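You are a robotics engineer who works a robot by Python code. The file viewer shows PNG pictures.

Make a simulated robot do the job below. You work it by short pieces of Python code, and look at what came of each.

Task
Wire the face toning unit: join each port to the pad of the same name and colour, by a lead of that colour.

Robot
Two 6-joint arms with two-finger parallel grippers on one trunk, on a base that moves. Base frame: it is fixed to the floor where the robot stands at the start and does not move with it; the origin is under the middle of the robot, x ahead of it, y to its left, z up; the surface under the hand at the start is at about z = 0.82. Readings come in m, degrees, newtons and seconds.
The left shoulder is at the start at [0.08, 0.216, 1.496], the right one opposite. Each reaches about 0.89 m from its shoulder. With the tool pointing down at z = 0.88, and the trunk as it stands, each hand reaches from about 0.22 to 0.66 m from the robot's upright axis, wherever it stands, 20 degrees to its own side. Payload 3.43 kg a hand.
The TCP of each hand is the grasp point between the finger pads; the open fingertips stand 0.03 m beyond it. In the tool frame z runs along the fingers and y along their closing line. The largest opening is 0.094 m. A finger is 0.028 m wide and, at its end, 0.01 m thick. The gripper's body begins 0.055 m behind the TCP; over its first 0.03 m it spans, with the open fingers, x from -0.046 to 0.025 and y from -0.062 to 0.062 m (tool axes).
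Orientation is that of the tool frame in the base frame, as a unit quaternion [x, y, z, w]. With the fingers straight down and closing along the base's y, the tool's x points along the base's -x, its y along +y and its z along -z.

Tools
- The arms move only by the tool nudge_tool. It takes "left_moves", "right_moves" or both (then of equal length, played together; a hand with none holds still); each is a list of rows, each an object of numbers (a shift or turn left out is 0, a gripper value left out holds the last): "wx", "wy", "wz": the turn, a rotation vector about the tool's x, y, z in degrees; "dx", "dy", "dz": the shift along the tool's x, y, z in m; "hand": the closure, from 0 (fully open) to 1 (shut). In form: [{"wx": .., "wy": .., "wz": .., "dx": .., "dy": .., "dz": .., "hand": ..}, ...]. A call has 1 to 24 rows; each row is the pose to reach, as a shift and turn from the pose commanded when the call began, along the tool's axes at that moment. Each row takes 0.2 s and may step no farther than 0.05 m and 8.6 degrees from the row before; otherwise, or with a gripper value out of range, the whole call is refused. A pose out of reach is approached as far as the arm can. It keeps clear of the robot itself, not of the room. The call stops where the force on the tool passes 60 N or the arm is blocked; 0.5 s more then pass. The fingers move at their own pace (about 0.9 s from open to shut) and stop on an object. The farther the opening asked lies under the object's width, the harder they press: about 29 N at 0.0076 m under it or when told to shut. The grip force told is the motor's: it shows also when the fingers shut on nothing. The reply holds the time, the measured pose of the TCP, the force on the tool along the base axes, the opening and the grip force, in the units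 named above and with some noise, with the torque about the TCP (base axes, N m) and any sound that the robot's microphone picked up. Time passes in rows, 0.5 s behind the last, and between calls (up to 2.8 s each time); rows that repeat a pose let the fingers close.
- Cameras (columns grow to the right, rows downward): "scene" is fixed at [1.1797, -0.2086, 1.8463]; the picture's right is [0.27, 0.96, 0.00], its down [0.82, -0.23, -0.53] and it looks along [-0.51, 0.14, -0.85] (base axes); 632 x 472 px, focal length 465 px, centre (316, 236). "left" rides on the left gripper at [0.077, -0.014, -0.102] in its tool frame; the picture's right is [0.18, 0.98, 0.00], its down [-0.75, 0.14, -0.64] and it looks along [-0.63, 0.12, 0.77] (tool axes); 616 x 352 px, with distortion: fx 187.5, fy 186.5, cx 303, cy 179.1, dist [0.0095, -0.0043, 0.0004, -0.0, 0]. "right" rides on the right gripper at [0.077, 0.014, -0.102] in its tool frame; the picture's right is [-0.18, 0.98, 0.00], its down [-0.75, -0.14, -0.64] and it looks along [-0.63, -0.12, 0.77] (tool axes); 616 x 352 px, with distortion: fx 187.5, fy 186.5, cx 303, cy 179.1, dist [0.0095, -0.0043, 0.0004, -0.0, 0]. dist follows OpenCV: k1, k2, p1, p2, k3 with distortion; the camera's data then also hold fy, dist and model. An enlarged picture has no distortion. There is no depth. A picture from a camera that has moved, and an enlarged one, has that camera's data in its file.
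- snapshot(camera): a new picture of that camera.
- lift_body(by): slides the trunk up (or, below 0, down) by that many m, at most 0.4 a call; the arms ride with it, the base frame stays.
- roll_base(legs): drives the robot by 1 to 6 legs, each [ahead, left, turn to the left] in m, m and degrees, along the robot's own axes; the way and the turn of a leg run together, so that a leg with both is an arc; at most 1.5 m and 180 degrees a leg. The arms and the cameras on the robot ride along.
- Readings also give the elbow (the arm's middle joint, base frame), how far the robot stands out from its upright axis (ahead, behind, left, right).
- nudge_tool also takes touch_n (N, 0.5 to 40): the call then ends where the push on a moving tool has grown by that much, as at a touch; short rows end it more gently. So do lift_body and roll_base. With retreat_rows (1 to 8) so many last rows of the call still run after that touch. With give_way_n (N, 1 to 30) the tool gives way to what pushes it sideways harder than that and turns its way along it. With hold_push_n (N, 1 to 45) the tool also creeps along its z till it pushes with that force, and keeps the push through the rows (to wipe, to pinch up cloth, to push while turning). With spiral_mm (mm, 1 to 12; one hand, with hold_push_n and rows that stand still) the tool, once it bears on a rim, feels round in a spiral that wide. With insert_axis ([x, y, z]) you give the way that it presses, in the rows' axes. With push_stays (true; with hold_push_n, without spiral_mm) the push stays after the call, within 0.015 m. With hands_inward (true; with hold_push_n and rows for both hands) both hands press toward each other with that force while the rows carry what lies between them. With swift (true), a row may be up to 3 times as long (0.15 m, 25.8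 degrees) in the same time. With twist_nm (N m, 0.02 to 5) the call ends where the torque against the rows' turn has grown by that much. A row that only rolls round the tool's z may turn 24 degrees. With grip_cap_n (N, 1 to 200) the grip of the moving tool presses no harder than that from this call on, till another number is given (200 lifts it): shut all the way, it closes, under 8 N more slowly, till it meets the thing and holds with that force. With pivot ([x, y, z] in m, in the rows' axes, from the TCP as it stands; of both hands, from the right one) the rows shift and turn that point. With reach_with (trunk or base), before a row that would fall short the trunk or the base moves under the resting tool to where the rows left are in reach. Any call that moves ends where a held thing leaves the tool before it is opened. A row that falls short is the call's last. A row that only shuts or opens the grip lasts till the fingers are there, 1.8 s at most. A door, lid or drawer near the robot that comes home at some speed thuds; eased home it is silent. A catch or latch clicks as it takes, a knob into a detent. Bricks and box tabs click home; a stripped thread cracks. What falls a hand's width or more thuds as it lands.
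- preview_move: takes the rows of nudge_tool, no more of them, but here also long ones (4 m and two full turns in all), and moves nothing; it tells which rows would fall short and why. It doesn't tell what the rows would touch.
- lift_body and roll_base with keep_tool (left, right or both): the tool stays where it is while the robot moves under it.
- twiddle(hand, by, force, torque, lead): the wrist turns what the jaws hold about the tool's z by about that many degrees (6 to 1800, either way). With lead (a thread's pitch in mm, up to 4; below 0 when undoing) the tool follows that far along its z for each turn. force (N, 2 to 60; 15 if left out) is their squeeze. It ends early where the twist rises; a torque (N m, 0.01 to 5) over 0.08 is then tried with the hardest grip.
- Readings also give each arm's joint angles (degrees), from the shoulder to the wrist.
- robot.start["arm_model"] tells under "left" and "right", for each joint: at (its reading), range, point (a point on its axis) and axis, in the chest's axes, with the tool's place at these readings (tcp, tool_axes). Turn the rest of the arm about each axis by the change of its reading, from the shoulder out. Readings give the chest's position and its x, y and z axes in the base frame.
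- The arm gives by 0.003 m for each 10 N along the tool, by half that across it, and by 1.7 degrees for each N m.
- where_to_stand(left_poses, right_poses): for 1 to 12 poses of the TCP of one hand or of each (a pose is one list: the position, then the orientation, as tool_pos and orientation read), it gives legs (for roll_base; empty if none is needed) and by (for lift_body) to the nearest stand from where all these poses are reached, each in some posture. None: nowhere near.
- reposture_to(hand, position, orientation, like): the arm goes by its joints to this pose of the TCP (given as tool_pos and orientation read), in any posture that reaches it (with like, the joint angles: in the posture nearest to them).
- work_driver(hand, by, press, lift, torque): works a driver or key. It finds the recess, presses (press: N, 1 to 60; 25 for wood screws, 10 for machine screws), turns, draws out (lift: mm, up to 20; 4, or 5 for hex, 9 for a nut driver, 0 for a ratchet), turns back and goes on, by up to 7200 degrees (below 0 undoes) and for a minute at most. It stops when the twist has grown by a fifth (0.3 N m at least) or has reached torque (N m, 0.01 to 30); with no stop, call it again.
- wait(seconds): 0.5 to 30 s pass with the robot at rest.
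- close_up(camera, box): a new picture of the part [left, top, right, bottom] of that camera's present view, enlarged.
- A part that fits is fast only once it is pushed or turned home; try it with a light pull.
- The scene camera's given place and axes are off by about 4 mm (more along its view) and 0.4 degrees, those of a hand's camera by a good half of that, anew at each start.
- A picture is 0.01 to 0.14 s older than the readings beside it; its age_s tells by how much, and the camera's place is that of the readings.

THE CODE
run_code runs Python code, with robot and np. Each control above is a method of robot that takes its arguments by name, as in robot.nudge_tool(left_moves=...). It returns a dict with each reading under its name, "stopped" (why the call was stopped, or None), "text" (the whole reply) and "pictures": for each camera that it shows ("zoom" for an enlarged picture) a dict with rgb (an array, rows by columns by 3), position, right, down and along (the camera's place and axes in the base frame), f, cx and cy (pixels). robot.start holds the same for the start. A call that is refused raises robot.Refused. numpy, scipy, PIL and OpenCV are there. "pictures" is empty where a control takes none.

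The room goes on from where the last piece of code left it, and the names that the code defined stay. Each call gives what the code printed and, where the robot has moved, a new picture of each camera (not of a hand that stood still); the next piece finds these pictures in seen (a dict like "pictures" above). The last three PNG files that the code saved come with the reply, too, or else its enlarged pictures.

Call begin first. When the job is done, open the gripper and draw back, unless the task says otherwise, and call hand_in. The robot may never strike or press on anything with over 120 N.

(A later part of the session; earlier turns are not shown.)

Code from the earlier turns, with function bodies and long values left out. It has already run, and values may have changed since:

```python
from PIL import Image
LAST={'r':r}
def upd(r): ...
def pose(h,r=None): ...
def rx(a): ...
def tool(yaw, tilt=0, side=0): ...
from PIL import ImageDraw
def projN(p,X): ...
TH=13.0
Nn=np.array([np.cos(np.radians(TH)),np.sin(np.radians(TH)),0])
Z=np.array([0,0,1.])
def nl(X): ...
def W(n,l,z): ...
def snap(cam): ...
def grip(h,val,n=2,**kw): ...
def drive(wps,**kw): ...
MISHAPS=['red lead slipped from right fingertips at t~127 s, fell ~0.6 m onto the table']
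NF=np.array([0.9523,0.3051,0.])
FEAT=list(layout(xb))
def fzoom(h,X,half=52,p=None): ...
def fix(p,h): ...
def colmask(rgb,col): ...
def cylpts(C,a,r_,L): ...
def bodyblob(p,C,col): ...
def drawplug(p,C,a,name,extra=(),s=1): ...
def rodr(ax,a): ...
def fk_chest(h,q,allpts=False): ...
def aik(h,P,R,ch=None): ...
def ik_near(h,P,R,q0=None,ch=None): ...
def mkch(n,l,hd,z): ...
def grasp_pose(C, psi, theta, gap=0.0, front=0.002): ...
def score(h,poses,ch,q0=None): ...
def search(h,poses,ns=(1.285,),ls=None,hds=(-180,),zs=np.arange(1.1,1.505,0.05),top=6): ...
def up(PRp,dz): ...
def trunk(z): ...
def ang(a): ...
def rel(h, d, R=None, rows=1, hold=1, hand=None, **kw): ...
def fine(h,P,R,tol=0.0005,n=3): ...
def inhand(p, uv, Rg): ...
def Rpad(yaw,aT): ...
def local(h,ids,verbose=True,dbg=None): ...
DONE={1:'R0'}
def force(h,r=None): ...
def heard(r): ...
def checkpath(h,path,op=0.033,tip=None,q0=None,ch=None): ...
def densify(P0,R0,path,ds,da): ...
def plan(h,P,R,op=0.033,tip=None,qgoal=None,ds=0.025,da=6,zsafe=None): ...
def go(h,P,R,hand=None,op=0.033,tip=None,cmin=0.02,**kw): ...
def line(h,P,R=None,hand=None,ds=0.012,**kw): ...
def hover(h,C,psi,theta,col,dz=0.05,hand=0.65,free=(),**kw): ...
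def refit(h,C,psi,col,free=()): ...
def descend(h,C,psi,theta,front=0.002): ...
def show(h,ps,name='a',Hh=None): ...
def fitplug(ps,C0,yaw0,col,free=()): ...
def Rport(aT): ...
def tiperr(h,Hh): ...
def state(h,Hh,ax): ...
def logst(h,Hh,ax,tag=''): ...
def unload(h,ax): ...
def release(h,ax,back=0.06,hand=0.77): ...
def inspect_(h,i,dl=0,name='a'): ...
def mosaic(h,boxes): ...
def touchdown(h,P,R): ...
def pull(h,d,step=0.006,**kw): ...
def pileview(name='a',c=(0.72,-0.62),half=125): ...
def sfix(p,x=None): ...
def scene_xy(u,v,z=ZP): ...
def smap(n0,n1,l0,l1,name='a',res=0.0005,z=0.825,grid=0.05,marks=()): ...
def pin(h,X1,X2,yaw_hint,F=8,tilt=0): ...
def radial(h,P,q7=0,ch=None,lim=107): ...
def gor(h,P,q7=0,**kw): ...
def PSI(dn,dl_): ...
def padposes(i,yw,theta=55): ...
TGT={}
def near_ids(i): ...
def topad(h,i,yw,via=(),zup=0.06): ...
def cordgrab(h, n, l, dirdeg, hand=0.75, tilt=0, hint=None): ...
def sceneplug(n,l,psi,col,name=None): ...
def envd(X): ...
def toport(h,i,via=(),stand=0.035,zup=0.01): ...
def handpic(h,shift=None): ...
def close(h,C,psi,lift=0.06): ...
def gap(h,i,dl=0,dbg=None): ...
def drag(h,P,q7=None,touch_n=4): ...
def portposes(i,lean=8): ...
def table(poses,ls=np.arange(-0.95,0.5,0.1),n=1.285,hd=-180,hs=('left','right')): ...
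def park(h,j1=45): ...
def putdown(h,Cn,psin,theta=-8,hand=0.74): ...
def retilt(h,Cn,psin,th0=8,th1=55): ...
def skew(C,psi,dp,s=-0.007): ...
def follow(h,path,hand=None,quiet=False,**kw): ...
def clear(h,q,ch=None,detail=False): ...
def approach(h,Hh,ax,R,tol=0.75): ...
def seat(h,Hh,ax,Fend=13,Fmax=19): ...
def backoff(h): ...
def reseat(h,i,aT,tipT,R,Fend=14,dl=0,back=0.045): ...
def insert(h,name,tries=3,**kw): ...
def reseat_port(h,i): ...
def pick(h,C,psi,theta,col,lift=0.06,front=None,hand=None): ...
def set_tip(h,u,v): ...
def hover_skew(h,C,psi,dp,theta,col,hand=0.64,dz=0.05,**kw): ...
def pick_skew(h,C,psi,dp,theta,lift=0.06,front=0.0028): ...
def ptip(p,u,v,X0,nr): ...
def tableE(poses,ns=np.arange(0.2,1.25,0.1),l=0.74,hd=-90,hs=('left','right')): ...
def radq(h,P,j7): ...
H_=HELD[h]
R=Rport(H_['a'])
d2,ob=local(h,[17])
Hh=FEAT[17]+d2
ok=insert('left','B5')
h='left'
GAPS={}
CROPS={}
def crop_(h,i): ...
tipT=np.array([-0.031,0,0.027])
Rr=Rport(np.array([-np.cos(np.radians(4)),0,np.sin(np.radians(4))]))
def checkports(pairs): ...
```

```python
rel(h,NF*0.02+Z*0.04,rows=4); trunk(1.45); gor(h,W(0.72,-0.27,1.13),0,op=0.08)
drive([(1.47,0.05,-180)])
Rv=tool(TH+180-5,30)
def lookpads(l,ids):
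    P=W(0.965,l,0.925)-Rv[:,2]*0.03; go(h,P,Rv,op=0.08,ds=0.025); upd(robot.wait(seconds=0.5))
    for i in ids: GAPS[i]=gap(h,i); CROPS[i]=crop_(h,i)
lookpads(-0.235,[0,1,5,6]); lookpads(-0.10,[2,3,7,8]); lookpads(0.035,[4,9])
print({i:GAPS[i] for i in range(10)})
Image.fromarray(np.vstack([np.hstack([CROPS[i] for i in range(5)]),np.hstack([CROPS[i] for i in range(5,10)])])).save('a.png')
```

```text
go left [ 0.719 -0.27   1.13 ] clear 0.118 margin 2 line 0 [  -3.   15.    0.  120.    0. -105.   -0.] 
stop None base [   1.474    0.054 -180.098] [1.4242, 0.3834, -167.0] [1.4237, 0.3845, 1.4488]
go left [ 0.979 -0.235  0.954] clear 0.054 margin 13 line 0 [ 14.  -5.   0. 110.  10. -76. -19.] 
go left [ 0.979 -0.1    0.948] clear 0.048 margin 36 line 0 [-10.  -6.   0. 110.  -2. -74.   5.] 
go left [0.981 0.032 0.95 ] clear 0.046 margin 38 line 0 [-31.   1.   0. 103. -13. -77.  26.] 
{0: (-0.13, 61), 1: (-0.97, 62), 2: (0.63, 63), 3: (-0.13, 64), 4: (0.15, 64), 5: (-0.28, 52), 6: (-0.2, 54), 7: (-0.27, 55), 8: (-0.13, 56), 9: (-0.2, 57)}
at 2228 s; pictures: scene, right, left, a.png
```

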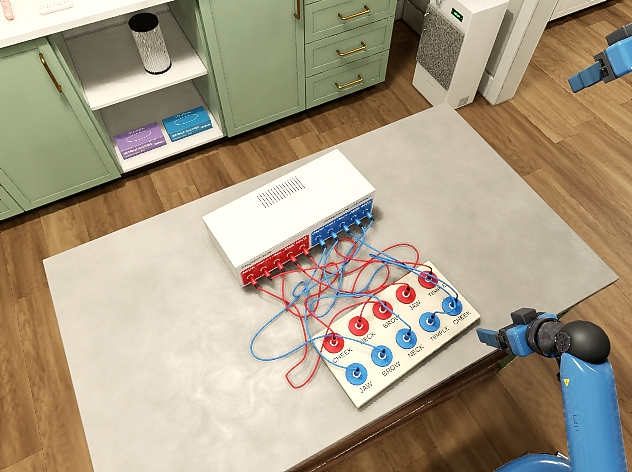

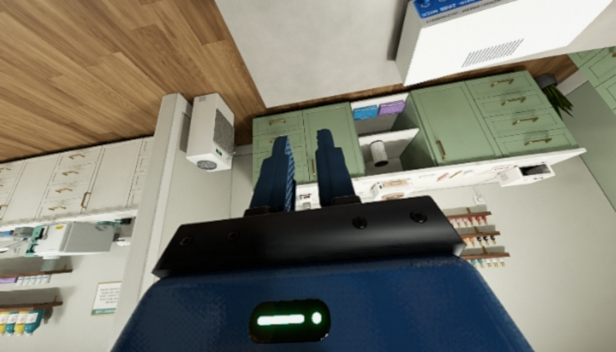

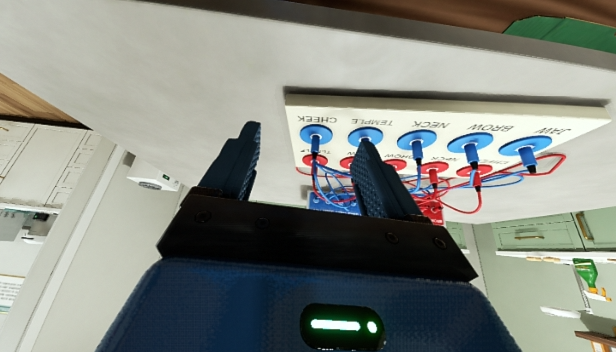

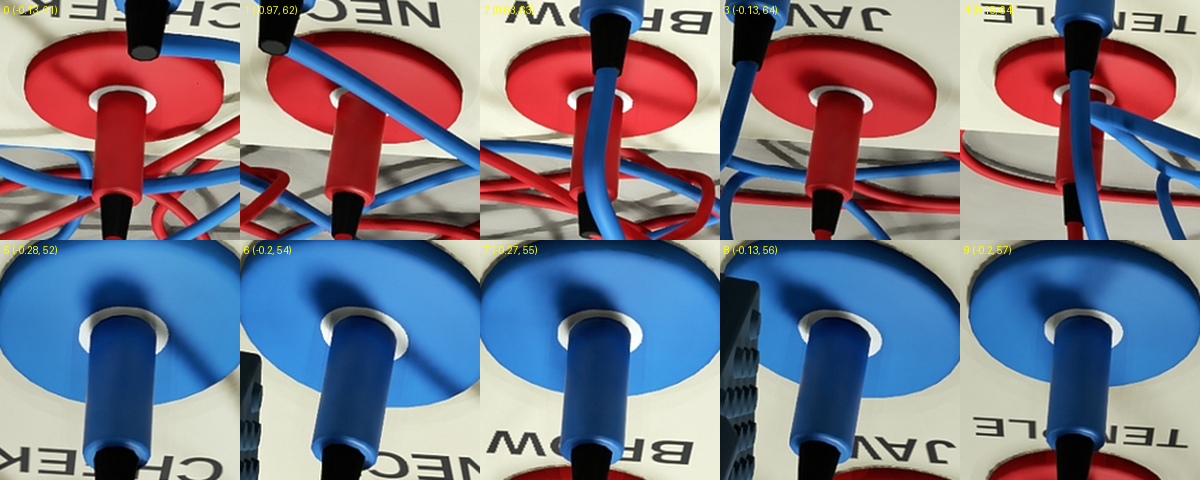

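```python
rows_=[]
for l in (0.10,-0.03,-0.16):
    lookpads(l,[1,2,4]); print(l,{i:GAPS[i] for i in (1,2,4)}); rows_.append(np.hstack([CROPS[i] for i in (1,2,4)]))
Image.fromarray(np.vstack(rows_)).save('a.png')
```

```text
go left [0.98  0.1   0.953] clear 0.038 margin 37 line 0 [-39.   7.   0.  96. -16. -78.  34.] 
0.1 {1: (0.71, 70), 2: (-0.02, 68), 4: (0.25, 65)}
go left [ 0.979 -0.032  0.952] clear 0.041 margin 37 line 0 [-21.  -3.   0. 108.  -8. -76.  16.] 
-0.03 {1: (0.03, 66), 2: (-0.61, 64), 4: (-0.08, 64)}
go left [ 0.981 -0.16   0.951] clear 0.047 margin 36 line 0 [  1.  -7.   0. 112.   3. -74.  -7.] 
-0.16 {1: (-0.13, 63), 2: (-0.18, 63), 4: (-0.12, 67)}
at 2234 s; pictures: scene, left, a.png
```

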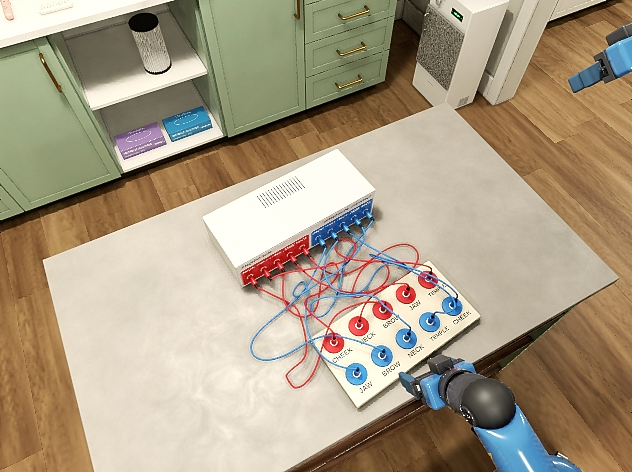

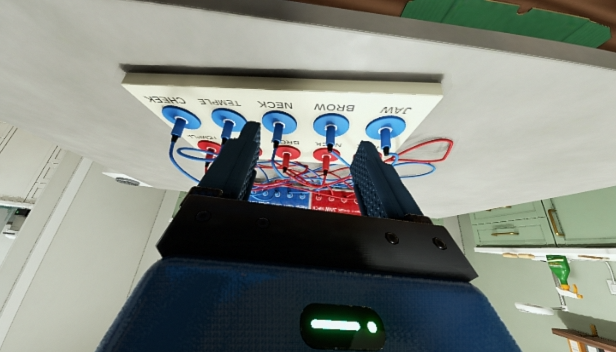

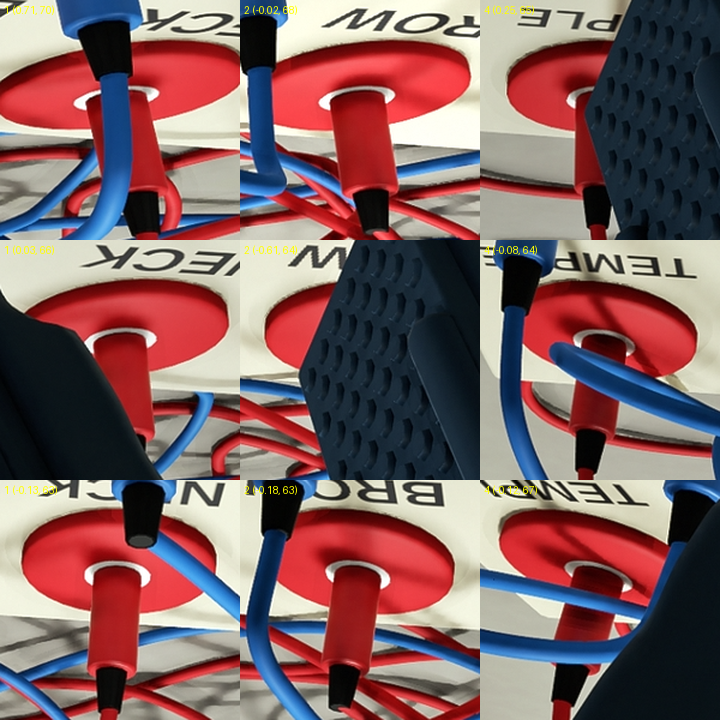

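```python
rel(h,Z*0.10+Nn*0.02,rows=6,touch_n=5); trunk(1.49)
gor('left',W(1.02,-0.25,1.2),0,op=0.08); gor('right',W(1.0,0.40,1.2),0,op=0.08)
drive([(1.60,0.05,-180)])
grip('left',0.0,3); grip('right',0.0,3); upd(robot.wait(seconds=3)); print(heard(LAST['r']))
ps=smap(0.47,0.98,-0.48,0.12,'a',res=0.0005)
s0=robot.start['pictures']['scene']['rgb']; s1=snap('scene')['rgb']
Image.fromarray(np.hstack([s0,s1,np.clip(np.abs(s0.astype(int)-s1.astype(int))*2,0,255).astype(np.uint8)])).save('b.png')
print(nl(pose('left')[0]),nl(pose('right')[0]),LAST['r']['left_opening'],LAST['r']['right_opening']); print(MISHAPS)
```

```text
go left [ 1.022 -0.248  1.202] clear 0.051 margin 3 line 0 [  13.    1.    0.  144.    0. -107.    0.] 
go right [1.    0.4   1.199] clear 0.096 margin 3 joint 0 [  18.    5.    0.  138.   -1. -105.    0.] 
stop None base [   1.605    0.049 -179.885] [1.5492, 0.4043, -166.8] [1.5528, 0.4085, 1.4888]

[ 1.1517 -0.252   1.2018] [1.1284 0.3962 1.1985] 0.0936 0.0941
['red lead slipped from right fingertips at t~127 s, fell ~0.6 m onto the table', 'red lead loop stayed on a finger after release and slid off onto the pile (t~460)']
at 2253 s; pictures: scene, right, left, a.png, b.png
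```

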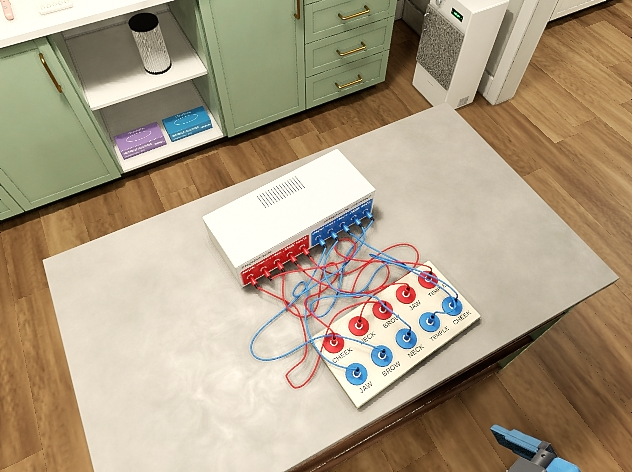

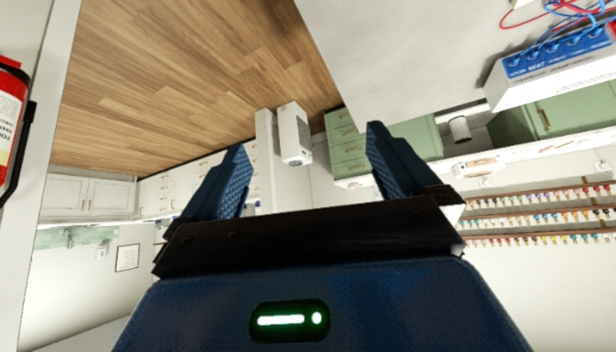

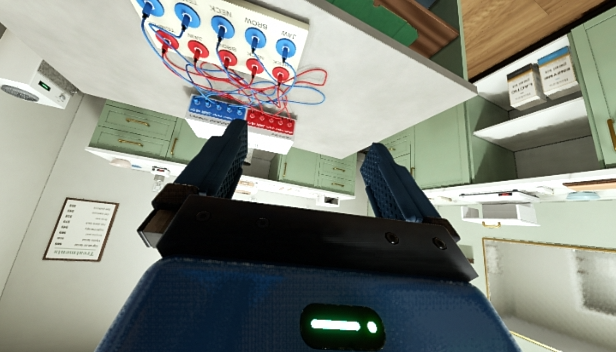

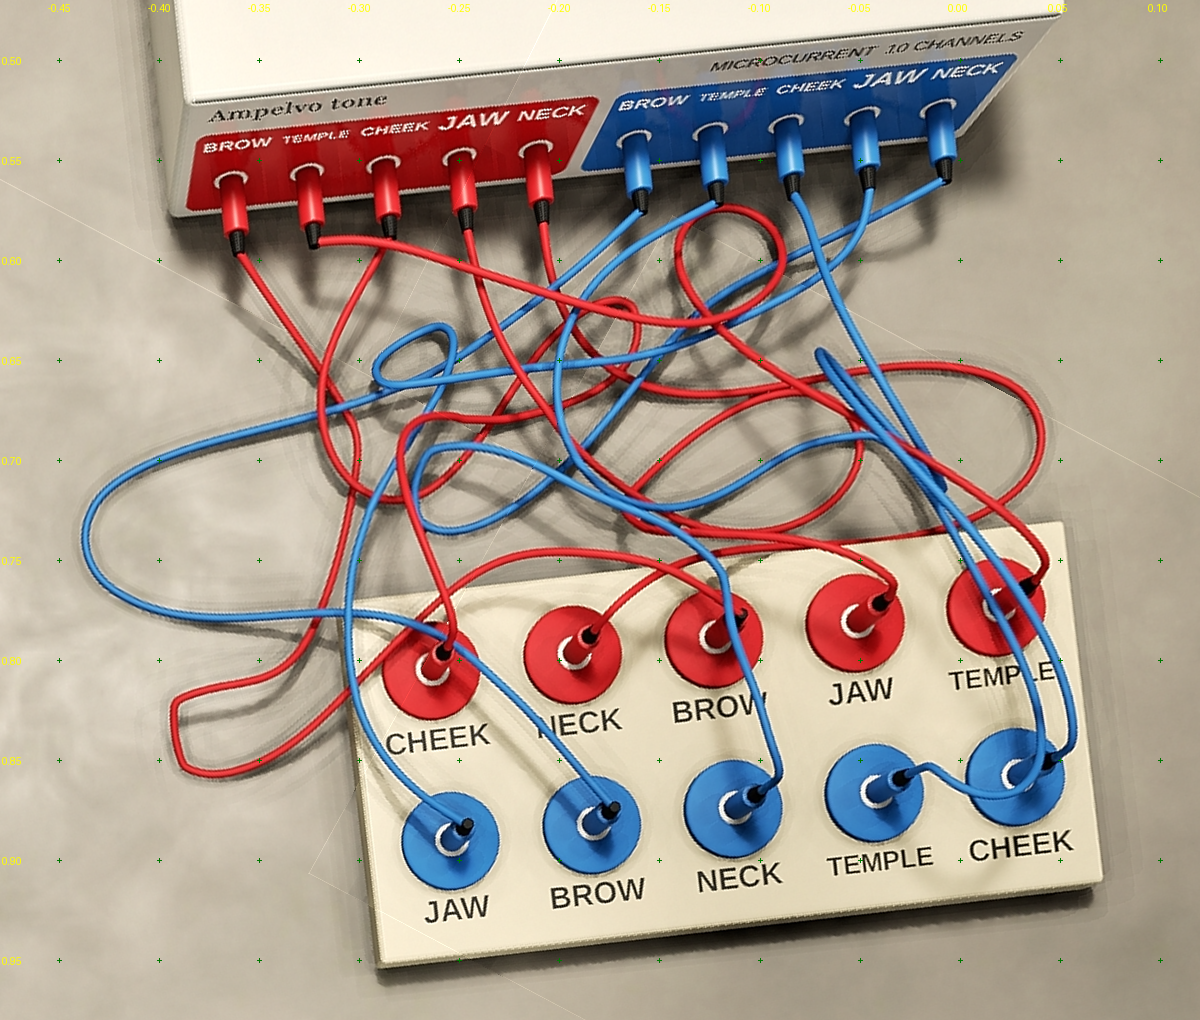

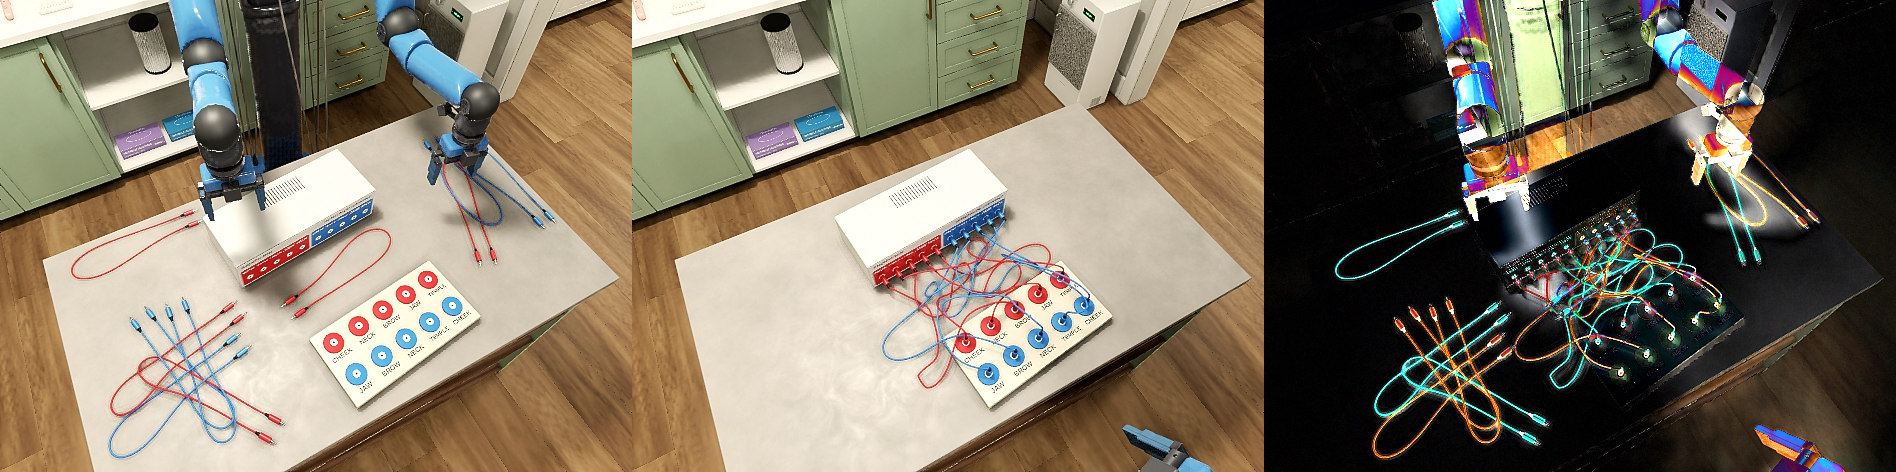

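Request:
hand_in()

```text
Handed in.
```

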